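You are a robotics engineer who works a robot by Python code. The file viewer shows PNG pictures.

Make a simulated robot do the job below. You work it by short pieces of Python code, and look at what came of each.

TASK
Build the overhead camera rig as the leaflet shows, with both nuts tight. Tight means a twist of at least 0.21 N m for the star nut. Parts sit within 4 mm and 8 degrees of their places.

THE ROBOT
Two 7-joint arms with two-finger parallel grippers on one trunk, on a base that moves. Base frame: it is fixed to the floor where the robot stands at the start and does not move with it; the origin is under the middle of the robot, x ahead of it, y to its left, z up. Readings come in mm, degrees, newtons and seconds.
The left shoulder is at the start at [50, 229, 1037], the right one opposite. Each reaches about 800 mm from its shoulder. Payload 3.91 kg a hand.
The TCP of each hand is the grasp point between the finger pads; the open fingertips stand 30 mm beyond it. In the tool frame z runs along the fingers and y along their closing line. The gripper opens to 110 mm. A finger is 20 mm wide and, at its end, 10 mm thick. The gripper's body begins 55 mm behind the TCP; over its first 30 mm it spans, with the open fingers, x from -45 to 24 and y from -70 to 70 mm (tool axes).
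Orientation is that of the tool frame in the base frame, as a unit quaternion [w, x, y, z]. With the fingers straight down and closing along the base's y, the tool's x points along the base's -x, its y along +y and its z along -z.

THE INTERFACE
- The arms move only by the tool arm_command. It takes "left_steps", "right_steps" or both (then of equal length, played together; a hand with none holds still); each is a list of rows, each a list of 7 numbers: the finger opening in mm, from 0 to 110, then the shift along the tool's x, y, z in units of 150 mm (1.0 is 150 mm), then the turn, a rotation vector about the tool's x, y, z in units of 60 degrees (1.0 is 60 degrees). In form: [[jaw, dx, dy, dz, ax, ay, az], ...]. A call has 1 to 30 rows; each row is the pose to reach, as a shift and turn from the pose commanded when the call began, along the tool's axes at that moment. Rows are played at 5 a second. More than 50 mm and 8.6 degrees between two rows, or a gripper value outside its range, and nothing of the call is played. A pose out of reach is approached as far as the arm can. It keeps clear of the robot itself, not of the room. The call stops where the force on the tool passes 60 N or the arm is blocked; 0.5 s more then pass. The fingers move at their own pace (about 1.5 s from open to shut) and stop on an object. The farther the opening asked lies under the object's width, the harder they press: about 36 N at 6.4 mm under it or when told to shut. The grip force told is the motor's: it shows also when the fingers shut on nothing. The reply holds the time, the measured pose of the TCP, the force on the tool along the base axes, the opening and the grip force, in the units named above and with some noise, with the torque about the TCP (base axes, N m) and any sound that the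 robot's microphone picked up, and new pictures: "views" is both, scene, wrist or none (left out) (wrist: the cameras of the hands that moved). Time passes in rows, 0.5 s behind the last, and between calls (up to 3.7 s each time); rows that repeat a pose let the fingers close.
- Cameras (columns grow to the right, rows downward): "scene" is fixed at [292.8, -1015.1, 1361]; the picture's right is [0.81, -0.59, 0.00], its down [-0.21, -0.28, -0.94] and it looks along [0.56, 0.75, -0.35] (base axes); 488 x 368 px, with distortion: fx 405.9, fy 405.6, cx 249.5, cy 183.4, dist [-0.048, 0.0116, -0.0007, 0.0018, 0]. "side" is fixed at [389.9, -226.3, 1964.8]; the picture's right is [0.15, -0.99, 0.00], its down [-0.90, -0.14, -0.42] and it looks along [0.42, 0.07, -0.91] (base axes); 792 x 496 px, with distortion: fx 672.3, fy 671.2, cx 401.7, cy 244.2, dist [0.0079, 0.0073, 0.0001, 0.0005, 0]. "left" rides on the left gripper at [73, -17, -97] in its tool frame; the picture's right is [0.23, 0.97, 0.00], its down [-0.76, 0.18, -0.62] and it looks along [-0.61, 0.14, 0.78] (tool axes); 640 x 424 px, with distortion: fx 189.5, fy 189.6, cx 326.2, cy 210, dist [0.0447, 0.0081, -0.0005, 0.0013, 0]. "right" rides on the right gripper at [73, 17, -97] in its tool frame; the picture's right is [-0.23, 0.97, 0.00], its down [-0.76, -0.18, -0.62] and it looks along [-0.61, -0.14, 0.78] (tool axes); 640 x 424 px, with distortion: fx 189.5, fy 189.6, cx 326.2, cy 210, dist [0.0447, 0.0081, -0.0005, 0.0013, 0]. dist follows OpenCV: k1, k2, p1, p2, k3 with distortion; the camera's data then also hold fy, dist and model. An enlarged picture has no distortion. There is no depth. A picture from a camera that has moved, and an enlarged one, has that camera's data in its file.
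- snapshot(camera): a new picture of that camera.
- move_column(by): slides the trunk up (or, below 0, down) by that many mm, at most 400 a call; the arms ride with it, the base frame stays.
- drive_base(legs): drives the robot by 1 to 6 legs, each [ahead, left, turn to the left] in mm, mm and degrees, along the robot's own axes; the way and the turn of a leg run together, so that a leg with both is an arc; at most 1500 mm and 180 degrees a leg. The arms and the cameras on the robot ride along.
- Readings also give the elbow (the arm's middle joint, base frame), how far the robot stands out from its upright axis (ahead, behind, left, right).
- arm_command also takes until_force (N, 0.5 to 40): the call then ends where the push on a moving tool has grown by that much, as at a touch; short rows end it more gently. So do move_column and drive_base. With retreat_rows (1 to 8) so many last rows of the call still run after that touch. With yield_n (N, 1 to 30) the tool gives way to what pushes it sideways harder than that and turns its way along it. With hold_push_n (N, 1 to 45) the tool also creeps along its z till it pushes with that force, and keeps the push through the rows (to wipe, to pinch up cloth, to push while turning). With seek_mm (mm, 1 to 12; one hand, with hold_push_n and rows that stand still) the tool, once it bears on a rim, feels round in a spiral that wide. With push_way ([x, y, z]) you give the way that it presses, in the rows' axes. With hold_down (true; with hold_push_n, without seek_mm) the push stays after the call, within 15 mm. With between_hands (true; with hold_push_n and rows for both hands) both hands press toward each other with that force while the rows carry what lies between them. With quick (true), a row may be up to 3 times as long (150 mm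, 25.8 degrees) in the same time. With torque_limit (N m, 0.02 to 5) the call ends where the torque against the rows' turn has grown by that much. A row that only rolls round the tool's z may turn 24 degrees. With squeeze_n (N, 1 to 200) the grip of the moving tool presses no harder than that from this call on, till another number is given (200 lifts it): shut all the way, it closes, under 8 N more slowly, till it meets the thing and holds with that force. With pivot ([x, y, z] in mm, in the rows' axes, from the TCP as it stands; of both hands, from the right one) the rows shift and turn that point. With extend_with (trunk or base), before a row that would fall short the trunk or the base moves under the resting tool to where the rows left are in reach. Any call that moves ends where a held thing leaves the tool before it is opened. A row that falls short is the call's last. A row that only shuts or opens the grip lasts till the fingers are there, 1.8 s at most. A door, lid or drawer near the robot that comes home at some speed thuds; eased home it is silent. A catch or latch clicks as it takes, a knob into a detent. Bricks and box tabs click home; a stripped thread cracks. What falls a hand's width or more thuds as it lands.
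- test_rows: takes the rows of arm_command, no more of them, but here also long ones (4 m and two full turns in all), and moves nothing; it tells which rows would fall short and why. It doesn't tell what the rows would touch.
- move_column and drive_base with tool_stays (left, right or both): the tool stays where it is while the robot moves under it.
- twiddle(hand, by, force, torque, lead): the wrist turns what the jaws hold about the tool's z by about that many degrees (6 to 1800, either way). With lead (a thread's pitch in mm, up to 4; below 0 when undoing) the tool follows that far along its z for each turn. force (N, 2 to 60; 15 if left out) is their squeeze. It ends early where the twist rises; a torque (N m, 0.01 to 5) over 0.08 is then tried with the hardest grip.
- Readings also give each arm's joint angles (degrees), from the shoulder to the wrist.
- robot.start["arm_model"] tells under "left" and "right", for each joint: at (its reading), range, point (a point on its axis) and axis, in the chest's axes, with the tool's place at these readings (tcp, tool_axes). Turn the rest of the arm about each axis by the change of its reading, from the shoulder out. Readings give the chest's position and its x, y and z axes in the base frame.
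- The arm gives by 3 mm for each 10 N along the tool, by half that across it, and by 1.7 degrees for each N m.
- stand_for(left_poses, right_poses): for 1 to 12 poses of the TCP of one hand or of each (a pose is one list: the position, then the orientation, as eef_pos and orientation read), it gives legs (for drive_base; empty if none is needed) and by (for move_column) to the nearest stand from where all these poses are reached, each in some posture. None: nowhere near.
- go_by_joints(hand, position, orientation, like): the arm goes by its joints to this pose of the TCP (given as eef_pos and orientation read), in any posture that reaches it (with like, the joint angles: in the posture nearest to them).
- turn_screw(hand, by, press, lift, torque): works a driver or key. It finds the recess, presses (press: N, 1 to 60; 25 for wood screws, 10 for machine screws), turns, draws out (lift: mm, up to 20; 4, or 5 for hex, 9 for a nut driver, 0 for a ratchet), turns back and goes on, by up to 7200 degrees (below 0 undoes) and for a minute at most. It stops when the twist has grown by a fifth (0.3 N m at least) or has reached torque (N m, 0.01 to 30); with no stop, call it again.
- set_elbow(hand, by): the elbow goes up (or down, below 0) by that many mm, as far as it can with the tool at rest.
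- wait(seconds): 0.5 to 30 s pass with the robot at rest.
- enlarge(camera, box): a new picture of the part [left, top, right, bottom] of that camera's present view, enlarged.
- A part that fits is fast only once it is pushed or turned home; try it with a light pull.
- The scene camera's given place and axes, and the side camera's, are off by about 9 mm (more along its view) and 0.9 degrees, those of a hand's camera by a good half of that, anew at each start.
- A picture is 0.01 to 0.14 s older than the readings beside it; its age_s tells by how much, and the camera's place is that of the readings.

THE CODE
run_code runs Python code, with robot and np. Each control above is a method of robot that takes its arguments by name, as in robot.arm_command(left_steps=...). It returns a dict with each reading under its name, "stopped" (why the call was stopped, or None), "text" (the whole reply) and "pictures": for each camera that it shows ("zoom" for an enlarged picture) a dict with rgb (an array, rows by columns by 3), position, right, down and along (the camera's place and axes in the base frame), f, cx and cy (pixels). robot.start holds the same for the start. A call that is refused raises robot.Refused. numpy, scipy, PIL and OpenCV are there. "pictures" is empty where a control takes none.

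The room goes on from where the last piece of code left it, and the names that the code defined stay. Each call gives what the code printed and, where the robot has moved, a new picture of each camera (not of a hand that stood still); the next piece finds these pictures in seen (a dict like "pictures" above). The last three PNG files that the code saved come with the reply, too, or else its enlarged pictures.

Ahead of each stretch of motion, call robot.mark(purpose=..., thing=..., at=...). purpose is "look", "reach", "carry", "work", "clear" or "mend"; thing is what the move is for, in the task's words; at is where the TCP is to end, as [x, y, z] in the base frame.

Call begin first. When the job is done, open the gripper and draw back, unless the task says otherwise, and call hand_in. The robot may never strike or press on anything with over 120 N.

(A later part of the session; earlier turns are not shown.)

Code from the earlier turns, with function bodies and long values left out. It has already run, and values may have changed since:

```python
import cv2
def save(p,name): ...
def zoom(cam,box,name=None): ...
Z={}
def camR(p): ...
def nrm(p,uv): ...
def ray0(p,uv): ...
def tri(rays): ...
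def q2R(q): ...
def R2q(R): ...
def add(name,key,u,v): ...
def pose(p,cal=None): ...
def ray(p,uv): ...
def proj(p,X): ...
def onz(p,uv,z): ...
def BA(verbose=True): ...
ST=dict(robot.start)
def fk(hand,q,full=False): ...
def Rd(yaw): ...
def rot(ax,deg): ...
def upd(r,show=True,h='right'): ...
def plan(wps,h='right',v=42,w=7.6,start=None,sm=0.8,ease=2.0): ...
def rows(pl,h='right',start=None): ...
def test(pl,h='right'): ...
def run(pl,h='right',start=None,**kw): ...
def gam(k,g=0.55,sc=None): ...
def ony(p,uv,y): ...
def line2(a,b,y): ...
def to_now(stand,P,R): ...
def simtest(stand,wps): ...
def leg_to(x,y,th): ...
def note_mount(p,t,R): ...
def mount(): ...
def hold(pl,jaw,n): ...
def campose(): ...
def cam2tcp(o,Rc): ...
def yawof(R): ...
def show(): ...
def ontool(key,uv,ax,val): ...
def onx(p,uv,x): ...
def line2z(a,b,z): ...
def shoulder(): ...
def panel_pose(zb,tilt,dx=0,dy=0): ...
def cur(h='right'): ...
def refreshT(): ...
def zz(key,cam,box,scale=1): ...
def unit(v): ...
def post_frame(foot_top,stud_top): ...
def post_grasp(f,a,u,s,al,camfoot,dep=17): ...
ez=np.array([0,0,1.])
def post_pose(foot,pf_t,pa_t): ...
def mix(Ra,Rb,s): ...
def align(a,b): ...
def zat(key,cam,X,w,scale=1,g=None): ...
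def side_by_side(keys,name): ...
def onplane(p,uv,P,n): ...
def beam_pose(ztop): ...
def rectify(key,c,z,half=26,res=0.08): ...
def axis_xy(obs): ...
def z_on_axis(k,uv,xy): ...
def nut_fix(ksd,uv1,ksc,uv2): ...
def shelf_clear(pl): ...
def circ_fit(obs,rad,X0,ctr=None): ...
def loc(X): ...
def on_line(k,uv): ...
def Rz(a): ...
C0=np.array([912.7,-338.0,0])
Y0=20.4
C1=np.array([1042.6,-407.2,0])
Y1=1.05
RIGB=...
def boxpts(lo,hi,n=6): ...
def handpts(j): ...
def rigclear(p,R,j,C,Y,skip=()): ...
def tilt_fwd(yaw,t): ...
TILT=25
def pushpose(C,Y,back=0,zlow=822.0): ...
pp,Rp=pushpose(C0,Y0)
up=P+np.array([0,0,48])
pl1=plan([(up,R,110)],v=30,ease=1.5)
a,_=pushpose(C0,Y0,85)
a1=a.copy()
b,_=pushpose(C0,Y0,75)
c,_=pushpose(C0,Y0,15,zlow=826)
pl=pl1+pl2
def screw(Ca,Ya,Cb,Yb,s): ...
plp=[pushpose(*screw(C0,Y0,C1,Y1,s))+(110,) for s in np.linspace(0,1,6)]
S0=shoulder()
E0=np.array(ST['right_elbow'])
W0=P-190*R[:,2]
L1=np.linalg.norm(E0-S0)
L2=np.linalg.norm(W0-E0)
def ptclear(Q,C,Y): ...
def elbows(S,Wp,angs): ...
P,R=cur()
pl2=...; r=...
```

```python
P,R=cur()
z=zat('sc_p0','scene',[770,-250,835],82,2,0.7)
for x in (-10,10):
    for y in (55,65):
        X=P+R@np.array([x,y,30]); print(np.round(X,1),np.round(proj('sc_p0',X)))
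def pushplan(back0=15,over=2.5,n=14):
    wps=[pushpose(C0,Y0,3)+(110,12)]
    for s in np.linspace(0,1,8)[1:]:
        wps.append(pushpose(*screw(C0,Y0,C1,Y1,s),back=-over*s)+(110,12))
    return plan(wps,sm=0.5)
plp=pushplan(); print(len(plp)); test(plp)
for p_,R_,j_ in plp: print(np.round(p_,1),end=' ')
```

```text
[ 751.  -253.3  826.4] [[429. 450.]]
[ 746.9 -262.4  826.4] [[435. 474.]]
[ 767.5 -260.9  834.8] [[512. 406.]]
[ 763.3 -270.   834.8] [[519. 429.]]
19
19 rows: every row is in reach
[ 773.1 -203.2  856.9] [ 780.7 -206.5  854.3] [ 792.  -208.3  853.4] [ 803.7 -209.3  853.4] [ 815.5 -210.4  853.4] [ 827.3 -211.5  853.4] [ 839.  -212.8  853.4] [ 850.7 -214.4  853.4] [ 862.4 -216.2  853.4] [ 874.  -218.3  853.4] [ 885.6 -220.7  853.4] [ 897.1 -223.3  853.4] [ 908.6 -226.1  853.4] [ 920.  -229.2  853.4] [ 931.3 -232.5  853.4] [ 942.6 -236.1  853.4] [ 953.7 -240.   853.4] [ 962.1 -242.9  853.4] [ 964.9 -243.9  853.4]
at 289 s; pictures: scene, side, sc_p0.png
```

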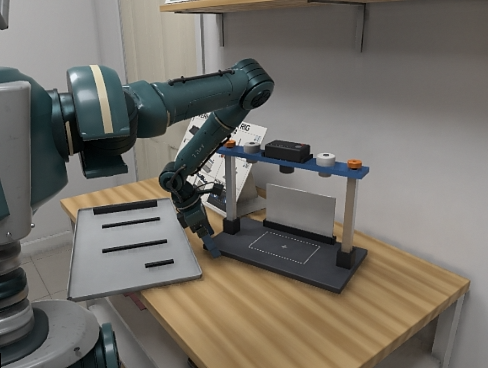

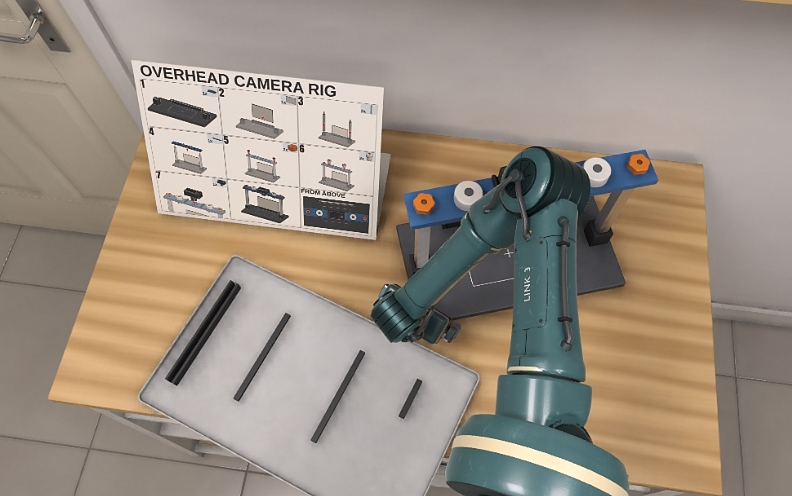

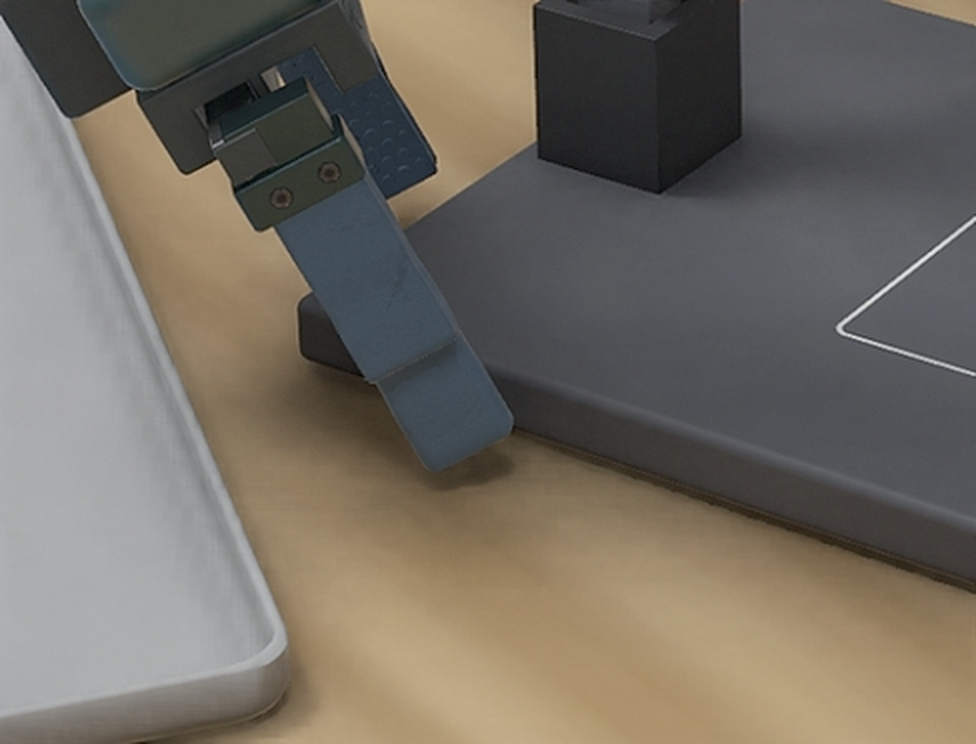

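```python
robot.mark(purpose='mend',thing='camera rig base (push it back to its place)',at=plp[-1][0].tolist())
r=run(plp,until_force=40); show()
```

```text
time_s: 292.7 | right_eef_pos: [827.3, -206.8, 854.6] | right_orientation: [0.05, 0.945, -0.266, 0.185] | right_ft_force: [-0.1, 0.0, 0.1] | right_wrist_torque: [-0.02, 0.05, -0.01] | right_finger_gap: 110.0 | right_finger_force: 0.2 | right_joint angles: [-34.4, 99.6, -12.8, 111.0, -118.0, 60.8, 149.3] | right_elbow: [806.7, -367.8, 1250.7] | right joints allow a turn about the tool's z of: [20.0, -360.0] | trunk travel left (down, up): [-445.0, 58.0] | robot x, y, heading: [261.7, -363.4, 79.6] | stands out: [479.0, 295.0, 496.0, 597.0] | chest position: [264.9, -363.2, 1224.7] | stops so far: 2, the hardest at 76 N | stopped in row 8 (right hand): the force on the tool changed by as much as was asked; the commanded pose now lies on the row's line, as far along as the tool got
STOPPED: stopped in row 8 (right hand): the force on the tool changed by as much as was asked; the commanded pose now lies on the row's line, as far along as the tool got
TCP [ 828.1 -206.9  854.5] yaw -31.47 z [0.3258, -0.193, -0.9255] gap 110.0
at 293 s; pictures: scene, right, side
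```

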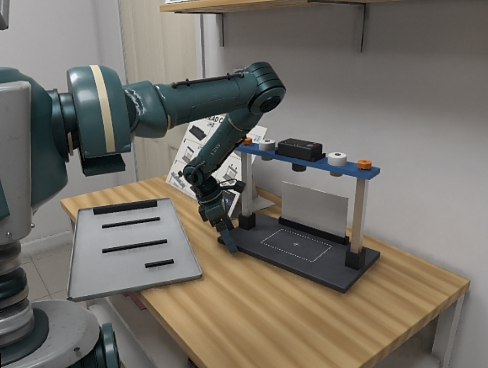

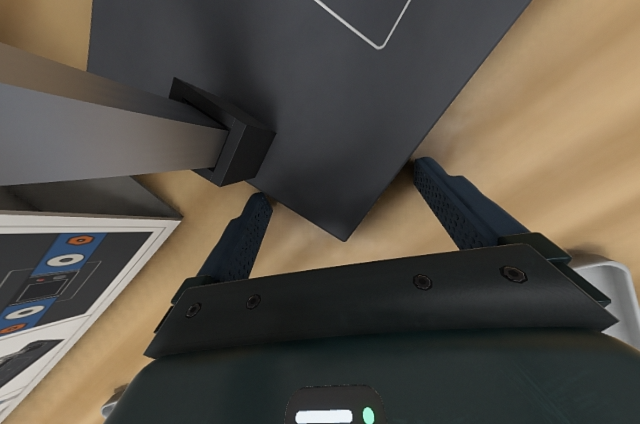

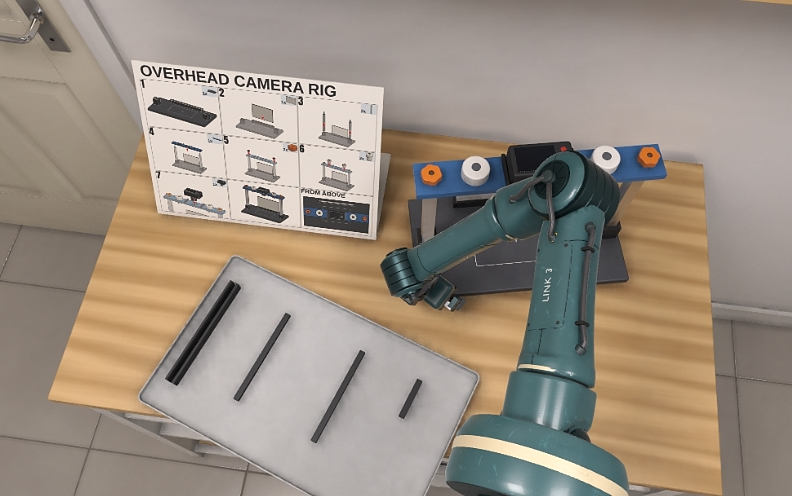

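```python
zz('sd_n2','side',[370,120,690,320],2)
zz('sc_n2','scene',[180,130,400,296],3)
```

```text
at 293 s; pictures: sd_n2.png, sc_n2.png
```

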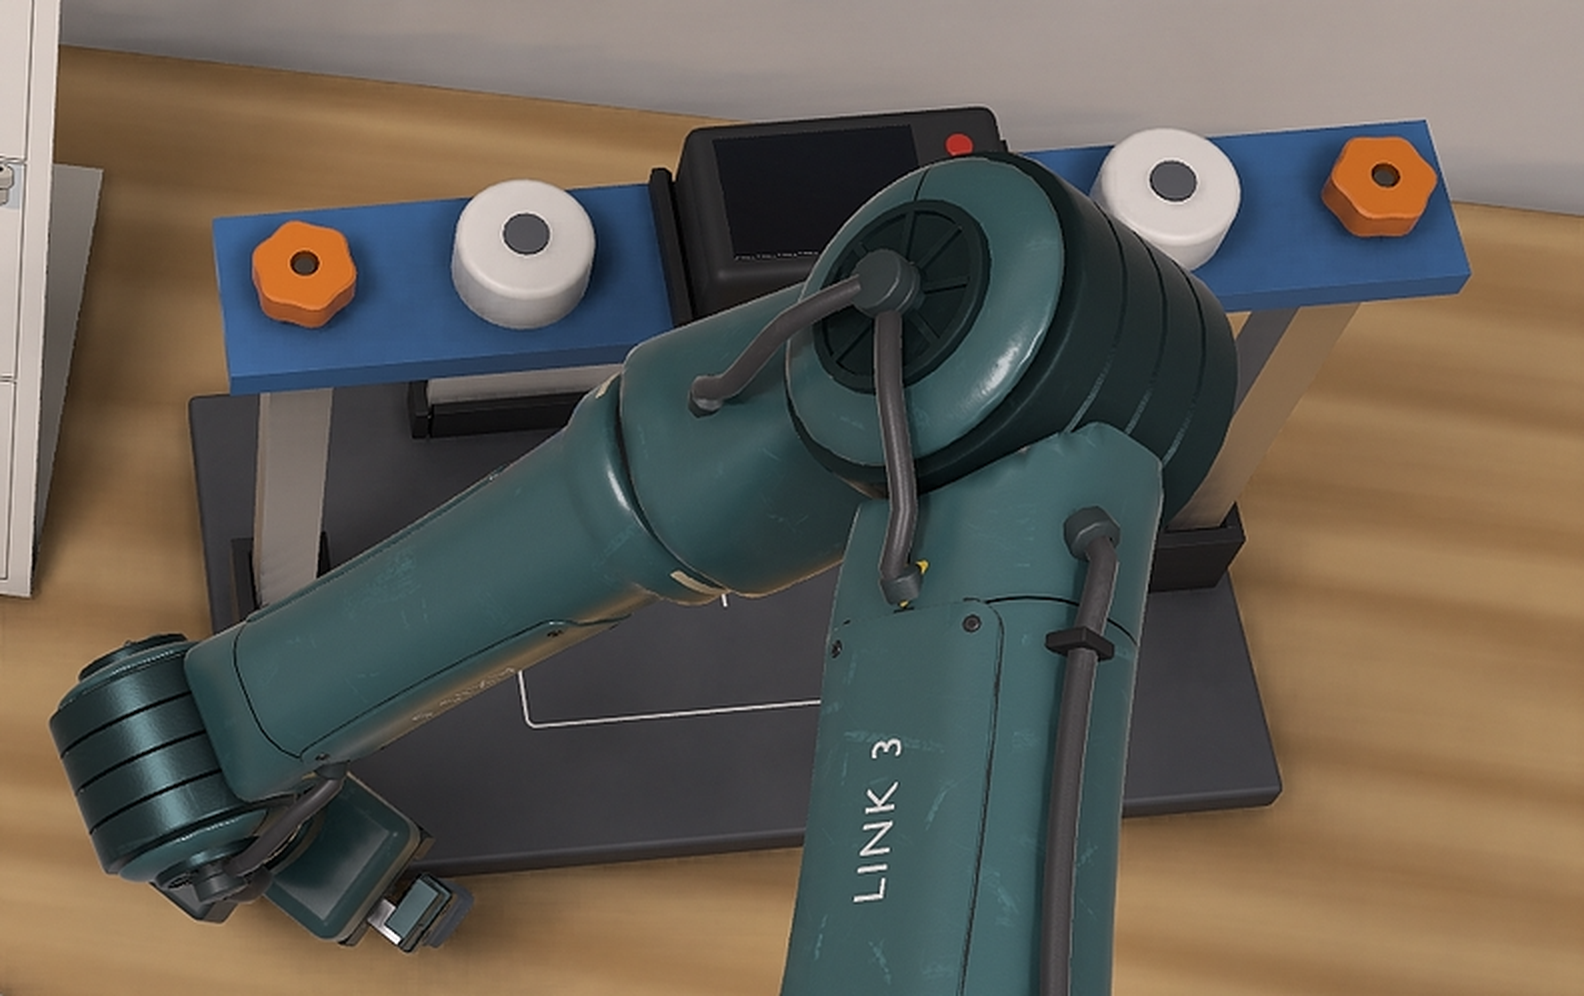

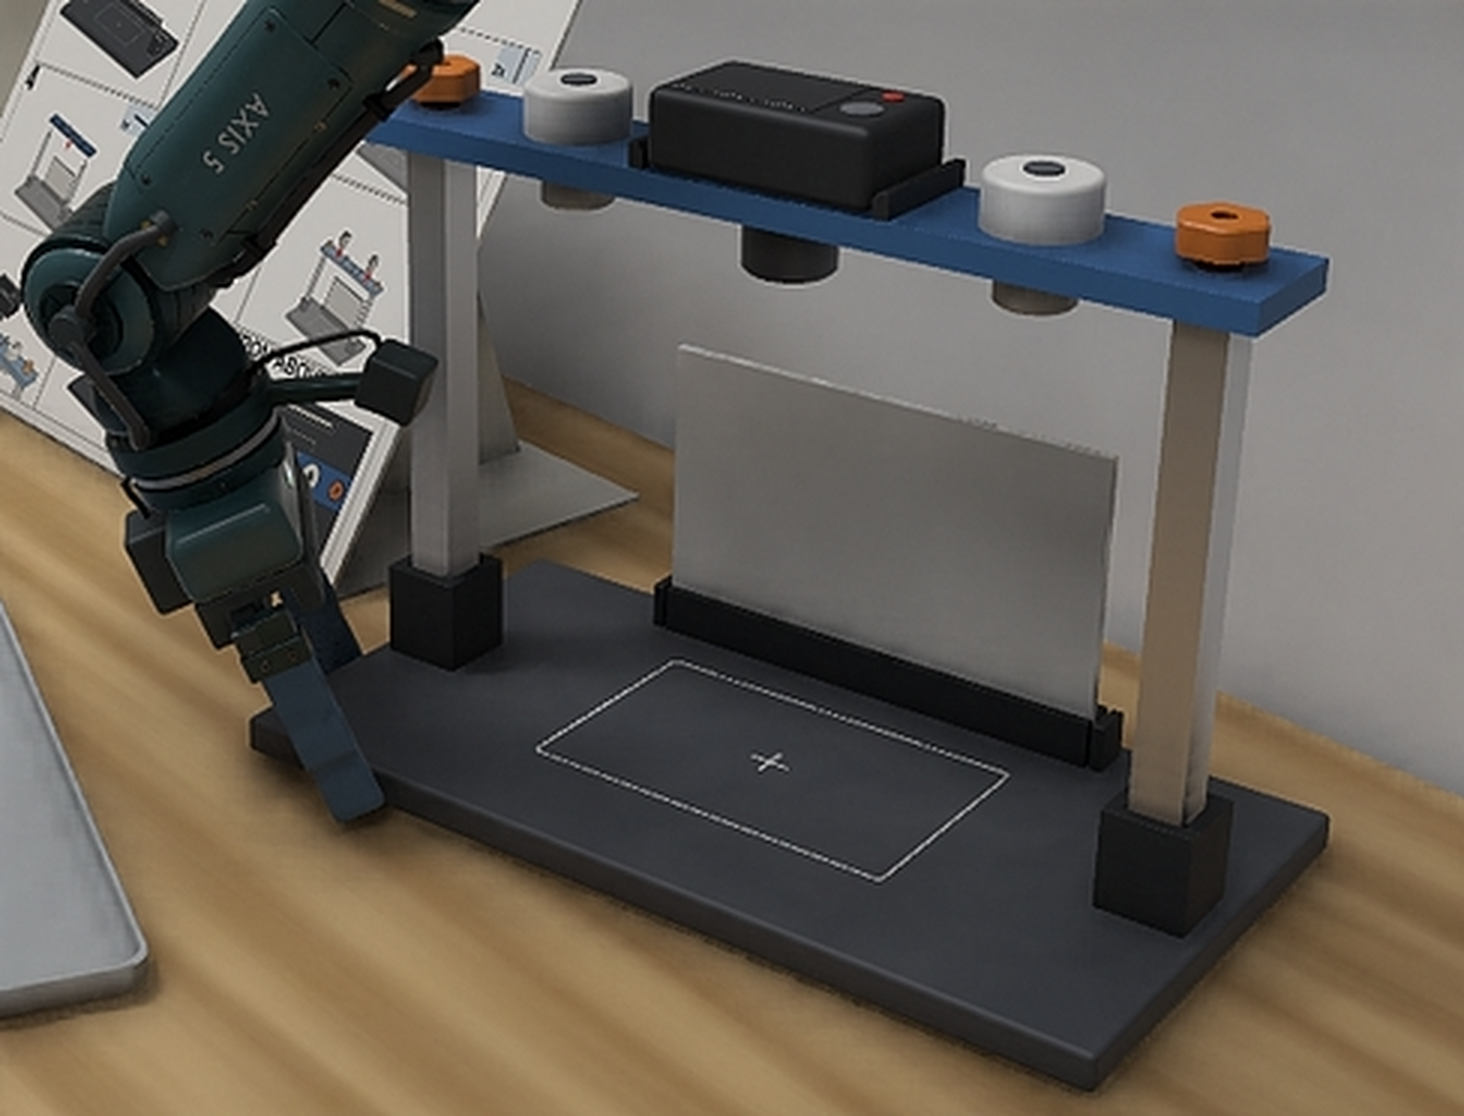

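```python
pts={'nutL':((304,263),(437,63)),'lampL':((526,234),(579,79)),'lampR':((1173,180),(1043,168)),'nutR':((1385,176),(1224,215)),'red':((959,145),(893,97)),'bNR':((1281,789),(1096,1059))}
N2={}
for k,(a_,b_) in pts.items():
    X,e=tri([ray('sd_n2',a_),ray('sc_n2',b_)]); N2[k]=X; print(k,np.round(X,1),np.round(e,1))
C2=(N2['nutL']+N2['nutR']+N2['lampL']+N2['lampR'])/4; C2[2]=0; d=N2['nutL']-N2['nutR']; Y2=np.degrees(np.arctan2(d[1],d[0]))-90
print(C2,Y2,onz('sc_n2',(769,761),838.3))
for s in (0.2,0.25,0.3,0.35): print(s,screw(C0,Y0,C1,Y1,s))
P,R=cur()
for y in (55,-55):
    X=P+R@np.array([10,y,30]); print(np.round(Rz(Y2).T@(X-C2),1))
print(pushpose(C2,Y2)[0],P,np.degrees(np.arccos(-R[2,2])))
# line of force needed for the rest, four-feet and uniform models
def need(Ca,Ya,Cb,Yb,pts):
    Cs,Ys=screw(Ca,Ya,Cb,Yb,0.001); F=np.zeros(2); m=0
    for q in pts:
        q3=np.r_[q,0]; v=(Rz(Ya).T@((Cs+Rz(Ys)@q3)-(Ca+Rz(Ya)@q3)))[:2]; v/=np.linalg.norm(v); F+=v; m+=q[0]*v[1]-q[1]*v[0]
    return F/len(pts),m/len(pts)
for nm,pp_ in (('feet',[(x,y) for x in(-90,90) for y in(-175,175)]),('uni',[(x,y) for x in np.linspace(-95,95,10) for y in np.linspace(-180,180,19)])):
    F,m=need(C2,Y2,C1,Y1,pp_); print(nm,np.round(F,2),np.degrees(np.arctan2(F[1],F[0])),'y at x=-100:',(-100*F[1]-m)/F[0])
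```

```text
nutL [ 904.2 -187.5 1097. ] [0.5 0.5]
lampL [ 923.1 -252.3 1100.3] [0.3 0.3]
lampR [ 971.  -442.9 1100.6] [0.1 0.1]
nutR [ 985.  -507.6 1096.9] [0.2 0.2]
red [ 965.8 -376.5 1112.3] [0. 0.]
bNR [ 895.7 -555.8  836.4] [0.2 0.2]
[ 945.8 -347.6    0. ] 14.176125647060147 [ 945.3 -347.4  838.3]
0.2 (array([ 940.4, -348.3,    0. ]), 16.529999999999998)
0.25 (array([ 947.3, -351.1,    0. ]), 15.5625)
0.3 (array([ 954. , -354.1,    0. ]), 14.594999999999999)
0.35 (array([ 960.7, -357.2,    0. ]), 13.6275)
[-104.3  112.1  830.3]
[-25.8 189.1 830.8]
[ 830.9 -204.9  853.4] [ 828.1 -206.9  854.5] 22.253045430702326
feet [ 0.7 -0.6] -41.78442107685735 y at x=-100: 137.03695383451733
uni [ 0.8 -0.6] -40.18895452494657 y at x=-100: 103.61738059703454
at 293 s; pictures: none, as the robot has not moved
```

```python
wps=[pushpose(C2,Y2,-5,zlow=821.5)+(110,4)]
for s in np.linspace(0,1,8)[1:]:
    wps.append(pushpose(*screw(C2,Y2,C1,1.6,s),back=-6,zlow=821.2)+(110,5.8))
plp=plan(wps,sm=0.5); print(len(plp))
robot.mark(purpose='mend',thing='camera rig base (push it back to its place)',at=plp[-1][0].tolist())
if test(plp).startswith('every'):
    r=run(plp); show(); print(plp[-1][0])
```

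```text
28
28 rows: every row is in reach
time_s: 298.9 | right_eef_pos: [956.0, -232.8, 855.6] | right_orientation: [0.07, 0.91, -0.365, 0.183] | right_ft_force: [-20.6, 19.0, 3.2] | right_wrist_torque: [0.5, 0.42, -0.39] | right_finger_gap: 110.0 | right_finger_force: 0.4 | right_joint angles: [-32.9, 95.7, -12.6, 83.7, -102.0, 57.1, 128.6] | right_elbow: [807.6, -379.5, 1236.1] | right joints allow a turn about the tool's z of: [40.0, -300.0] | trunk travel left (down, up): [-445.0, 58.0] | robot x, y, heading: [261.3, -363.2, 79.6] | stands out: [480.0, 295.0, 498.0, 710.0] | chest position: [262.5, -360.9, 1224.2] | stops so far: 2, the hardest at 76 N
TCP [ 956.4 -233.2  856.1] yaw -43.82 z [0.2835, -0.2624, -0.9224] gap 110.0
[ 965.9 -247.   852.6]
at 299 s; pictures: scene, right, side
```

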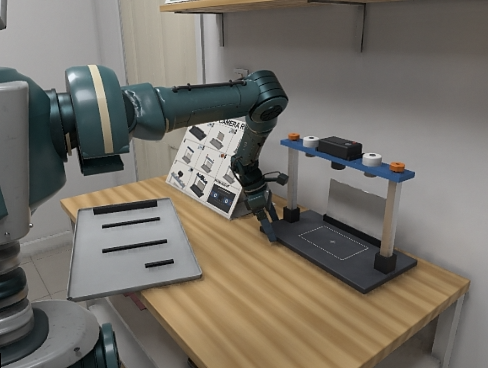

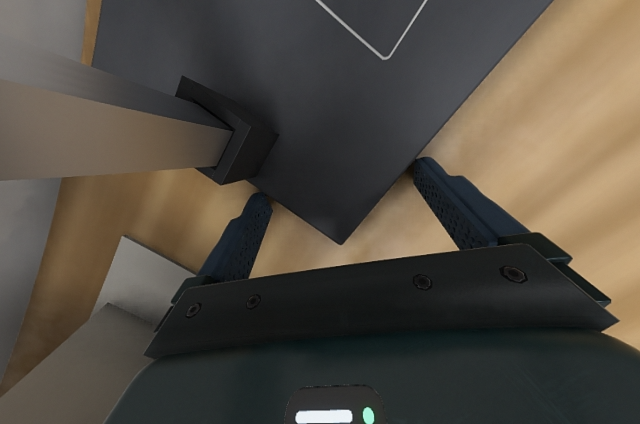

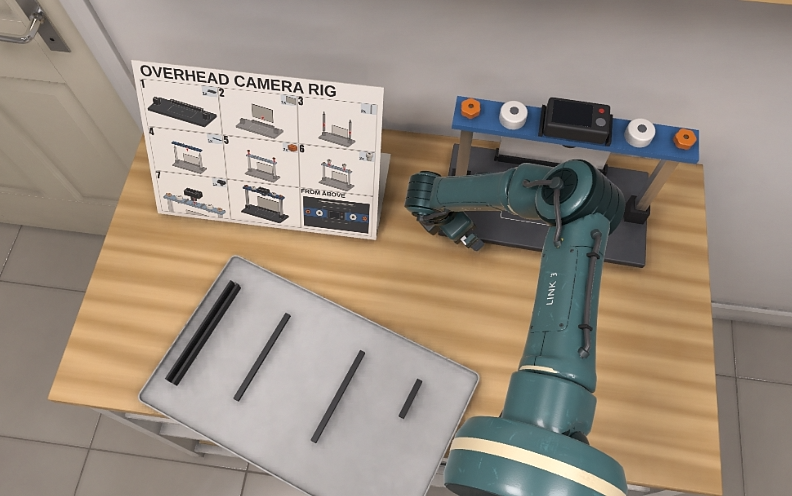

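```python
zz('sd_n3','side',[430,80,730,268],2)
zz('sc_n3','scene',[225,125,445,291],3)
```

```text
at 299 s; pictures: sd_n3.png, sc_n3.png
```

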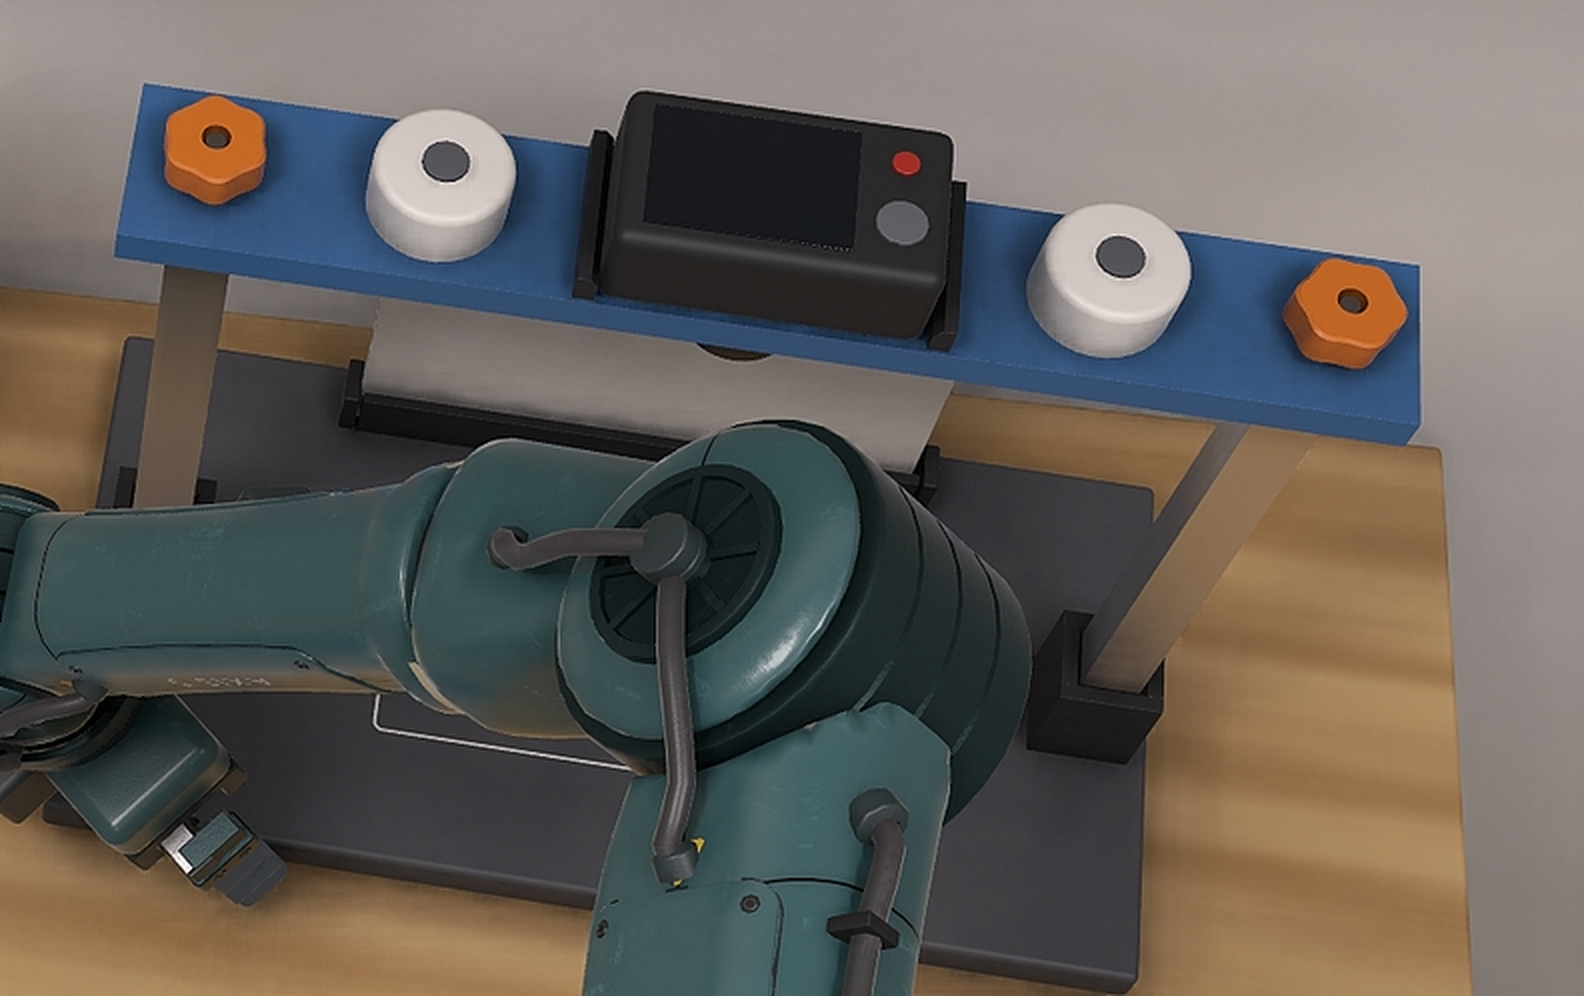

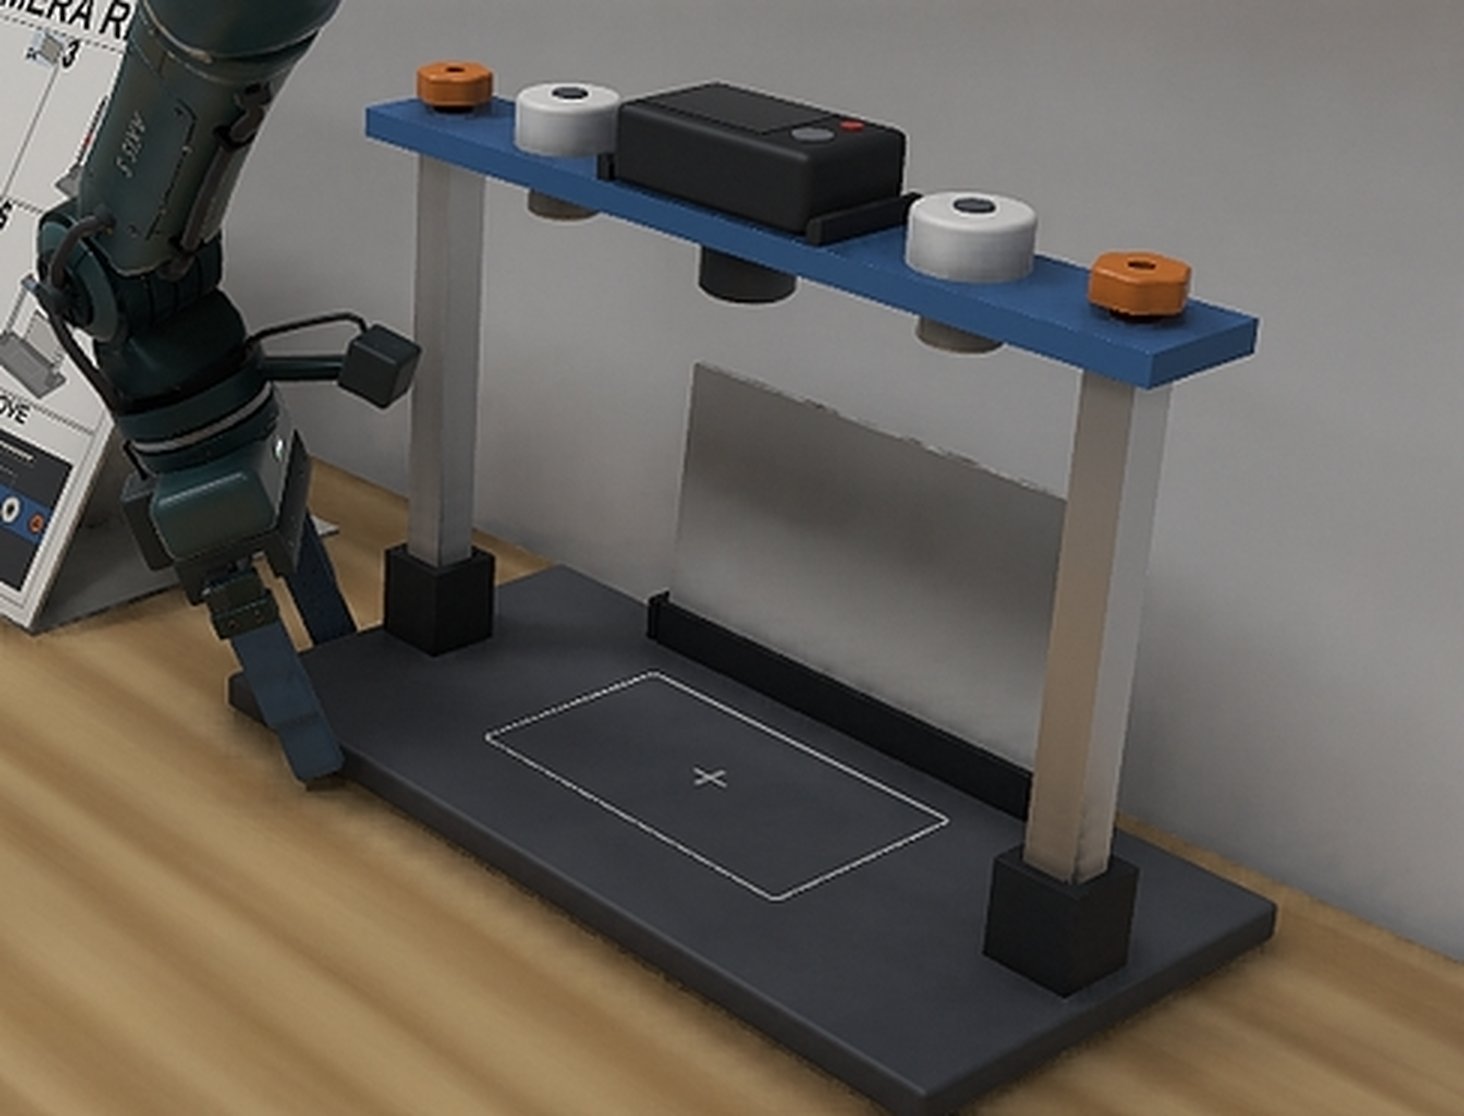

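```python
pts={'nutL':((216,137),(455,69)),'lampL':((446,161),(570,92)),'lampR':((1120,257),(973,205)),'nutR':((1353,300),(1141,264)),'red':((906,163),(852,126)),'grey':((903,221),(812,133)),'bNR':((1136,976),(918,1096)),
'rNL':((375,729),(486,738)),'barNL':((116,235),(366,107)),'barFL':((143,84),(470,90)),'barNR':((1420,424),(1147,355)),'barFR':((1420,266),(1259,320)),'sRNL':((1060,697),(996,862)),'sRNR':((1163,711),(1072,897)),'sRbNR':((1127,763),(1065,996)),'sRbNL':((1028,748),(984,953))}
N3={}
for k,(a_,b_) in pts.items():
    X,e=tri([ray('sd_n3',a_),ray('sc_n3',b_)]); N3[k]=X; print(k,np.round(X,1),np.round(e,1))
C3=(N3['nutL']+N3['nutR'])/2; C3[2]=0; d=N3['nutL']-N3['nutR']; Y3=np.degrees(np.arctan2(d[1],d[0]))-90
print(C3,Y3,onz('sc_n3',(709,777),838.3), 'off',np.linalg.norm(C3-C1))
for k,X in N3.items(): print(k,np.round(Rz(Y3).T@(X-C3),1))
print([k for k in Z])
```

```text
nutL [1034.2 -232.3 1096.6] [0.2 0.2]
lampL [1033.  -299.7 1100.4] [0.1 0.1]
lampR [1028.7 -494.5 1100.6] [0. 0.]
nutR [1026.3 -561.7 1097.2] [0.1 0.1]
red [1043.5 -429.7 1112.2] [0. 0.]
grey [1022.3 -429.2 1113.1] [0.1 0.1]
bNR [ 926.7 -583.2  837. ] [1.5 1.5]
rNL [ 982.8 -318.1  838.1] [0.2 0.2]
barNL [1007.5 -207.1 1079.5] [0.4 0.4]
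barFL [1065.1 -208.6 1077.8] [0.8 0.8]
barNR [ 998.1 -586.  1079.9] [0.9 0.9]
barFR [1054.5 -588.4 1079.5] [0.1 0.1]
sRNL [1010.3 -545.5  876. ] [0.1 0.1]
sRNR [1007.6 -578.7  879.4] [0.9 0.9]
sRbNR [1008.4 -579.8  839.7] [0.1 0.1]
sRbNL [1009.4 -545.5  839.3] [0. 0.]
[1030.2 -397.     0. ] -1.378730708974146 [1030.4 -397.3  838.3] off 16.020015465288996
nutL [  -0.   164.8 1096.6]
lampL [   0.4   97.4 1100.4]
lampR [   0.8  -97.5 1100.6]
nutR [  -0.  -164.8 1097.2]
red [  14.   -32.4 1112.2]
grey [  -7.2  -32.4 1113.1]
bNR [ -99.  -188.7  837. ]
rNL [-49.3  77.8 838.1]
barNL [ -27.3  189.3 1079.5]
barFL [  30.3  189.1 1077.8]
barNR [ -27.6 -189.8 1079.9]
barFR [  28.9 -190.8 1079.5]
sRNL [ -16.3 -148.9  876. ]
sRNR [ -18.2 -182.2  879.4]
sRbNR [ -17.4 -183.3  839.7]
sRbNL [ -17.3 -149.   839.3]
['sc_base', 'sc_tl', 'sc_tr', 'sd_base', 'sd_tl', 'sd_tr', 'l_beam', 'r_beam', 'sd_grip', 'sc_grip', 'sc_all', 'sd_all', 'r_f0', 'l_f0', 'r_top', 'l_top', 'sd_slotL', 'sd_slotR', 'sc_slot', 'r_1', 'r_1b', 'r_1t', 'sc_g1', 'r_2b', 'r_2t', 'r_3b', 'r_3t', 'sc_3', 'r_4', 'r_5', 'sd_5', 'r_6', 'sd_6', 'sc_6', 'sd_sk', 'sd_door', 'r_sk', 'sc_door', 'r_7a', 'r_7', 'sd_7', 'r_8', 'sd_8', 'sc_8', 'sc_9', 'sd_9', 'r_10', 'sc_10', 'sd_10', 'r_11', 'r_12', 'sc_12', 'sd_12', 'sc_12b', 'sc_12c', 'sd_12c', 'sc_13', 'sd_13', 'r_14', 'sc_14', 'sd_14', 'r_15', 'sd_16', 'sc_16', 'sd_16t', 'sc_16t', 'r_17', 'sd_17', 'sc_17', 'sd_17r', 'sc_17r', 'sd_18l', 'sc_18l', 'sd_18r', 'sc_18r', 'sd_19l', 'sc_19l', 'sd_19r', 'sc_19r', 'sd_nL', 'sd_nR', 'sc_nL', 'r_20', 'r_21', 'r_22', 'sd_23', 'sc_23', 'r_23', 'sd_24', 'sc_24', 'sd_25', 'sc_25', 'sd_26', 'sc_26', 'sd_27', 'sc_27', 'sd_28', 'sc_28', 'r_28', 'sd_nL2', 'sc_rim', 'sd_rim', 'r_30', 'r_31', 'r_32', 'sd_32', 'sc_32', 'sd_33', 'sc_33', 'r_33', 'sd_34',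 'sc_34', 'sd_35', 'sc_35', 'sd_36', 'sc_36', 'r_36', 'r_37', 'sd_37', 'sc_37', 'sd_37b', 'r_38', 'sd_39', 'sc_39', 'r_39', 'sd_40', 'sc_40', 'r_41', 'sd_41', 'sc_41', 'sd_42', 'sc_42', 'r_42', 'sd_43', 'sc_43', 'sd_cam', 'sc_cam', 'r_44', 'sd_44', 'sc_44', 'sc_full', 'sd_45', 'sc_45', 'sc_45b', 'r_45', 'sd_46', 'sc_46', 'sd_47', 'sc_47', 'sd_end', 'sc_end', 'sd_m1', 'sc_m1', 'sd_m2', 'sc_m2', 'r_m2', 'l_m2', 'sd_n0', 'sc_n0', 'r_n0', 'sd_n1', 'sc_n1', 'sc_p0', 'sd_n2', 'sc_n2', 'sd_n3', 'sc_n3']
at 299 s; pictures: none, as the robot has not moved
```

```python
zat('sd_nL3','side',N3['nutL'],132,1); zat('sd_nR3','side',N3['nutR'],132,1)
def lobes(key,c,z=1096):
    im=rectify(key,c,z); hsv=cv2.cvtColor(im,cv2.COLOR_RGB2HSV).astype(int)
    m=((hsv[...,0]<22)&(hsv[...,1]>150)); 
    if m.mean()<0.15: return None
    v=hsv[...,2]; top=np.median(v[m]); mt=m&(v>top*0.88)
    n=len(im); g=(np.arange(n)-n/2+.5)*0.08; x=-g[:,None]+0*g[None,:]; y=-g[None,:]+0*g[:,None]
    from scipy.ndimage import binary_fill_holes, binary_opening
    mt=binary_fill_holes(binary_opening(mt,iterations=6)); cx,cy=x[mt].mean(),y[mt].mean(); w=((x-cx)+1j*(y-cy))[mt]
    return np.degrees(np.angle((w**6).sum()))/6, mt.sum()*0.0064, im
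oldL=np.array([1039.6,-242.2]); oldR=np.array([1045.7,-572.0]); ims=[]
for k in [k for k in Z if k.startswith('sd_') and list(Z).index(k)>=list(Z).index('sd_27') and list(Z).index(k)<list(Z).index('sd_end')]:
    for nm,c_ in (('L',oldL),('R',oldR)):
        o=lobes(k,c_)
        if o and o[1]>550: print(k,nm,round(o[0]-1.05,1),round(o[1]))
for k,nm in (('sd_nL3','nutL'),('sd_n3','nutL'),('sd_nR3','nutR'),('sd_n3','nutR')):
    o=lobes(k,N3[nm]); print('now',k,nm,round(o[0]-Y3,1),round(o[1]))
zz('sd_t1','side',[120,235,520,486],2)
zz('sc_t1','scene',[55,185,225,313],3)
```

```text
sd_27 L 27.6 798
sd_28 L -4.8 675
sd_nL2 L -7.5 663
sd_36 R -23.0 661
sd_37b L 7.8 673
sd_37b R 25.1 675
now sd_nL3 nutL 9.3 681
now sd_n3 nutL 9.2 670
now sd_nR3 nutR 25.9 683
now sd_n3 nutR 26.3 669
at 299 s; pictures: sd_nR3.png, sd_t1.png, sc_t1.png
```

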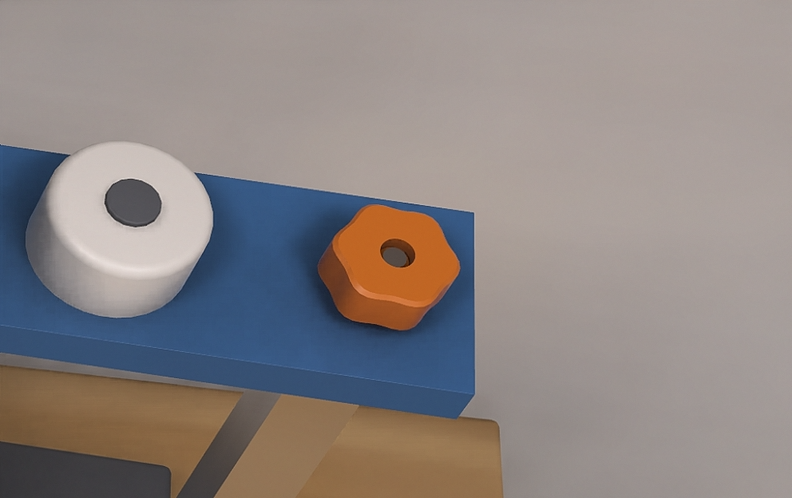

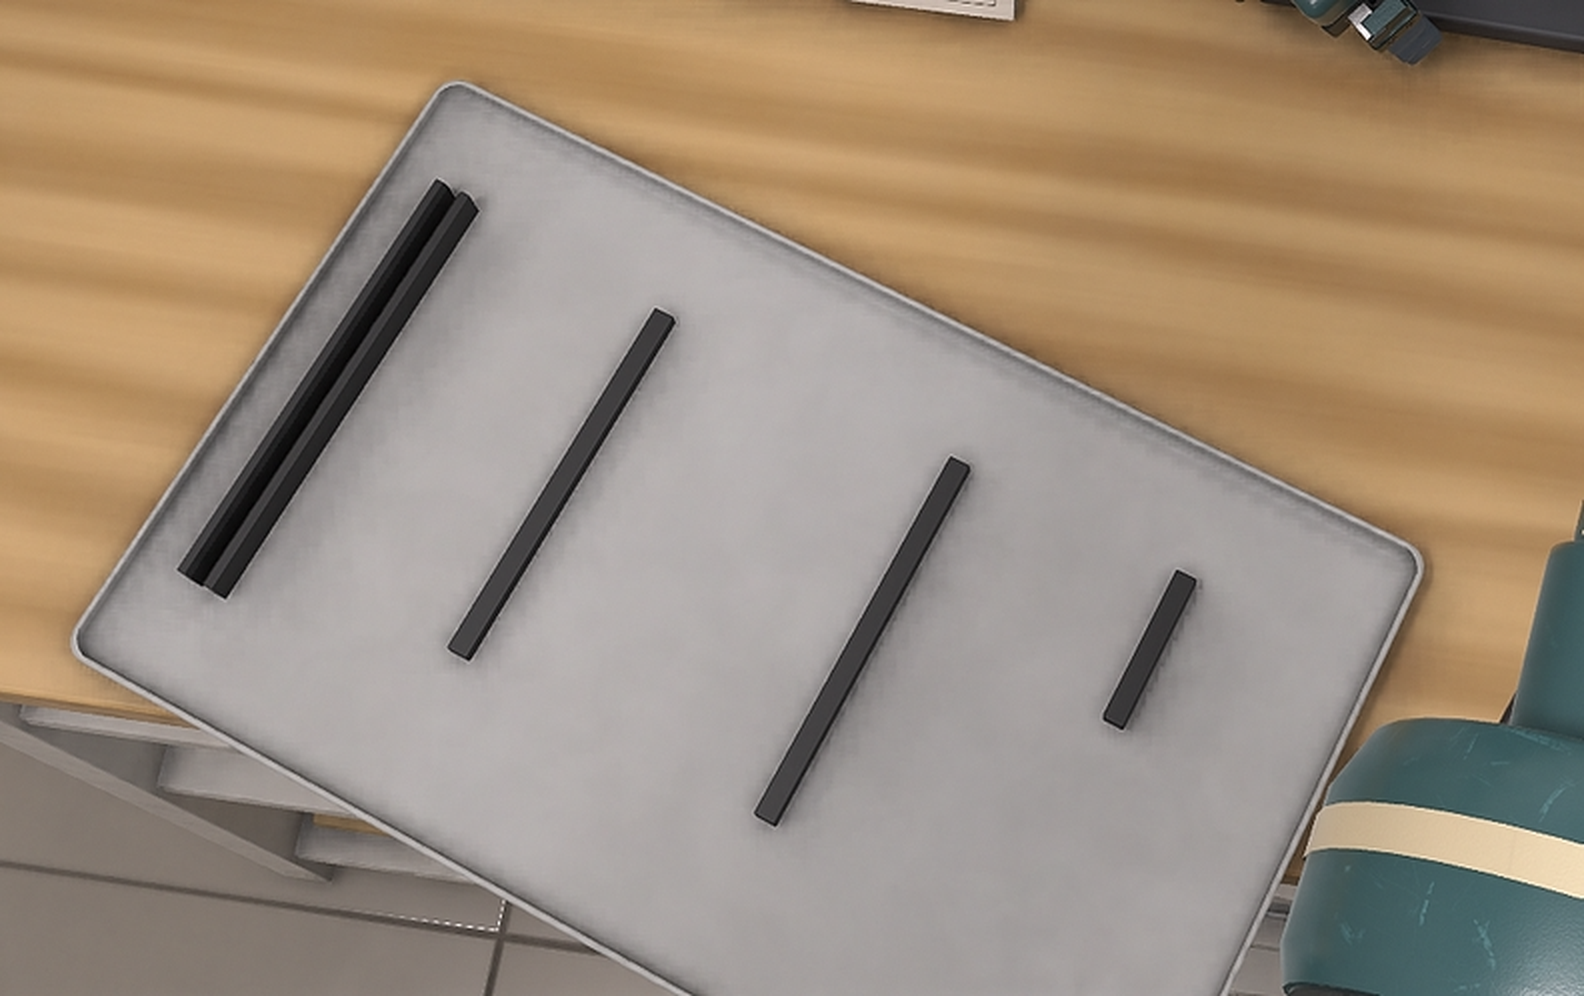

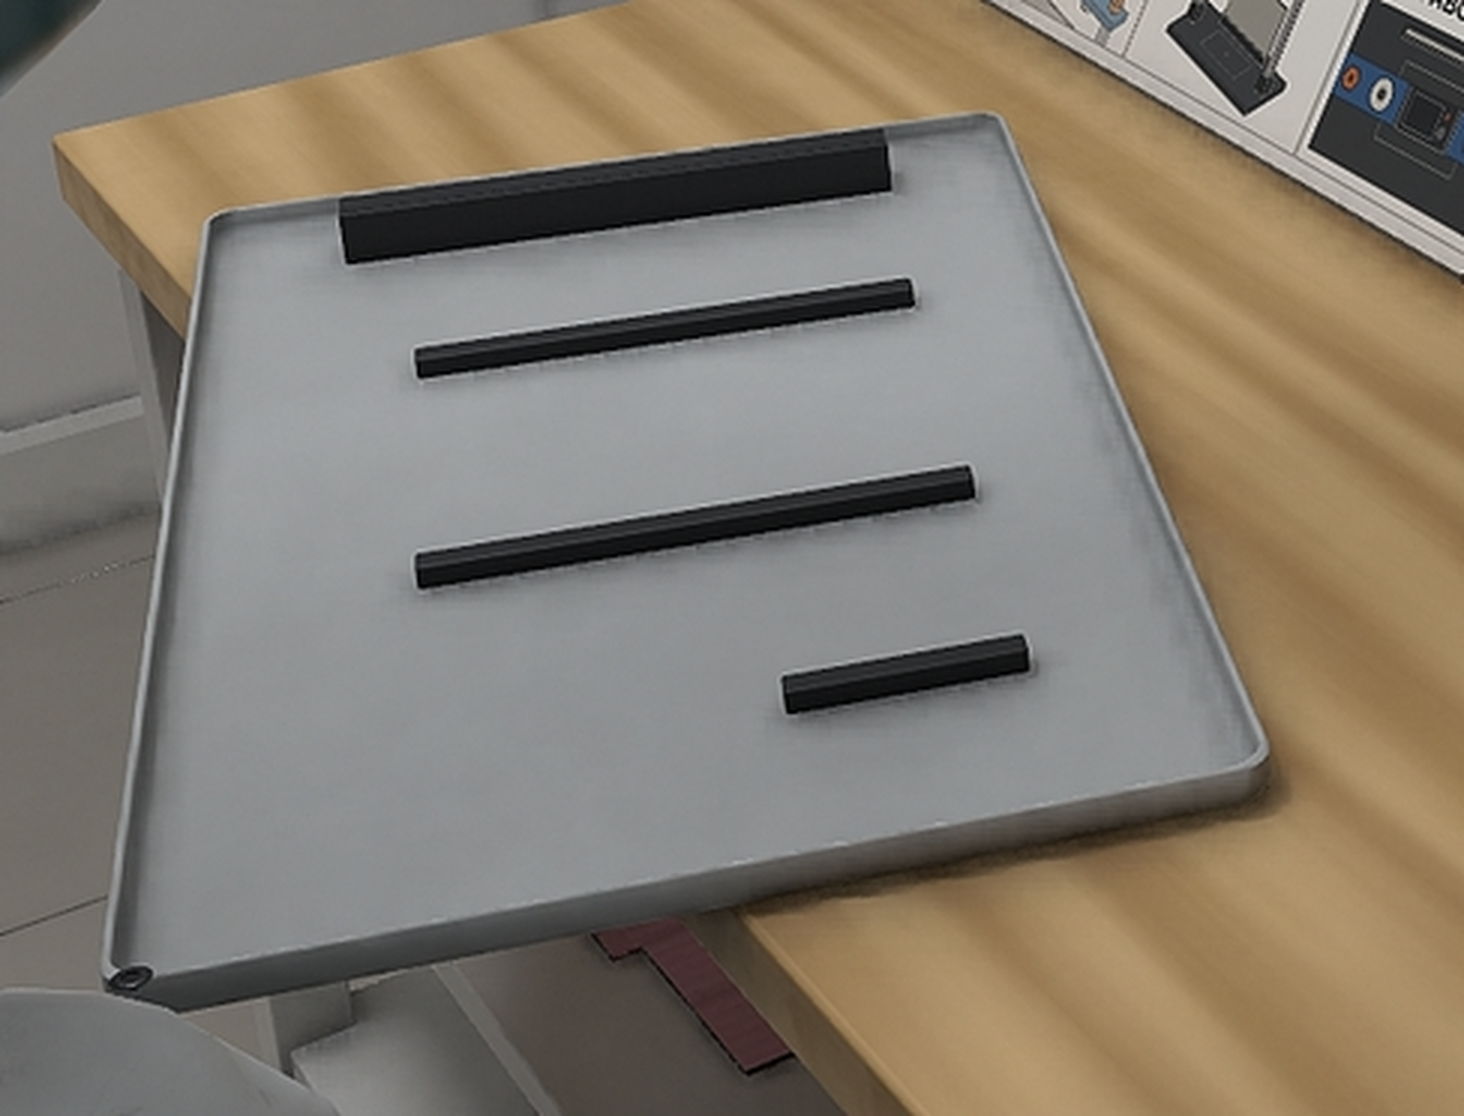

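```python
zz('sc_t2','scene',[30,265,112,327],2)
zz('sc_t3','scene',[135,225,217,287],2)
zz('sd_t3','side',[360,315,492,398],1)
```

```text
at 299 s; pictures: sc_t2.png, sc_t3.png, sd_t3.png
```

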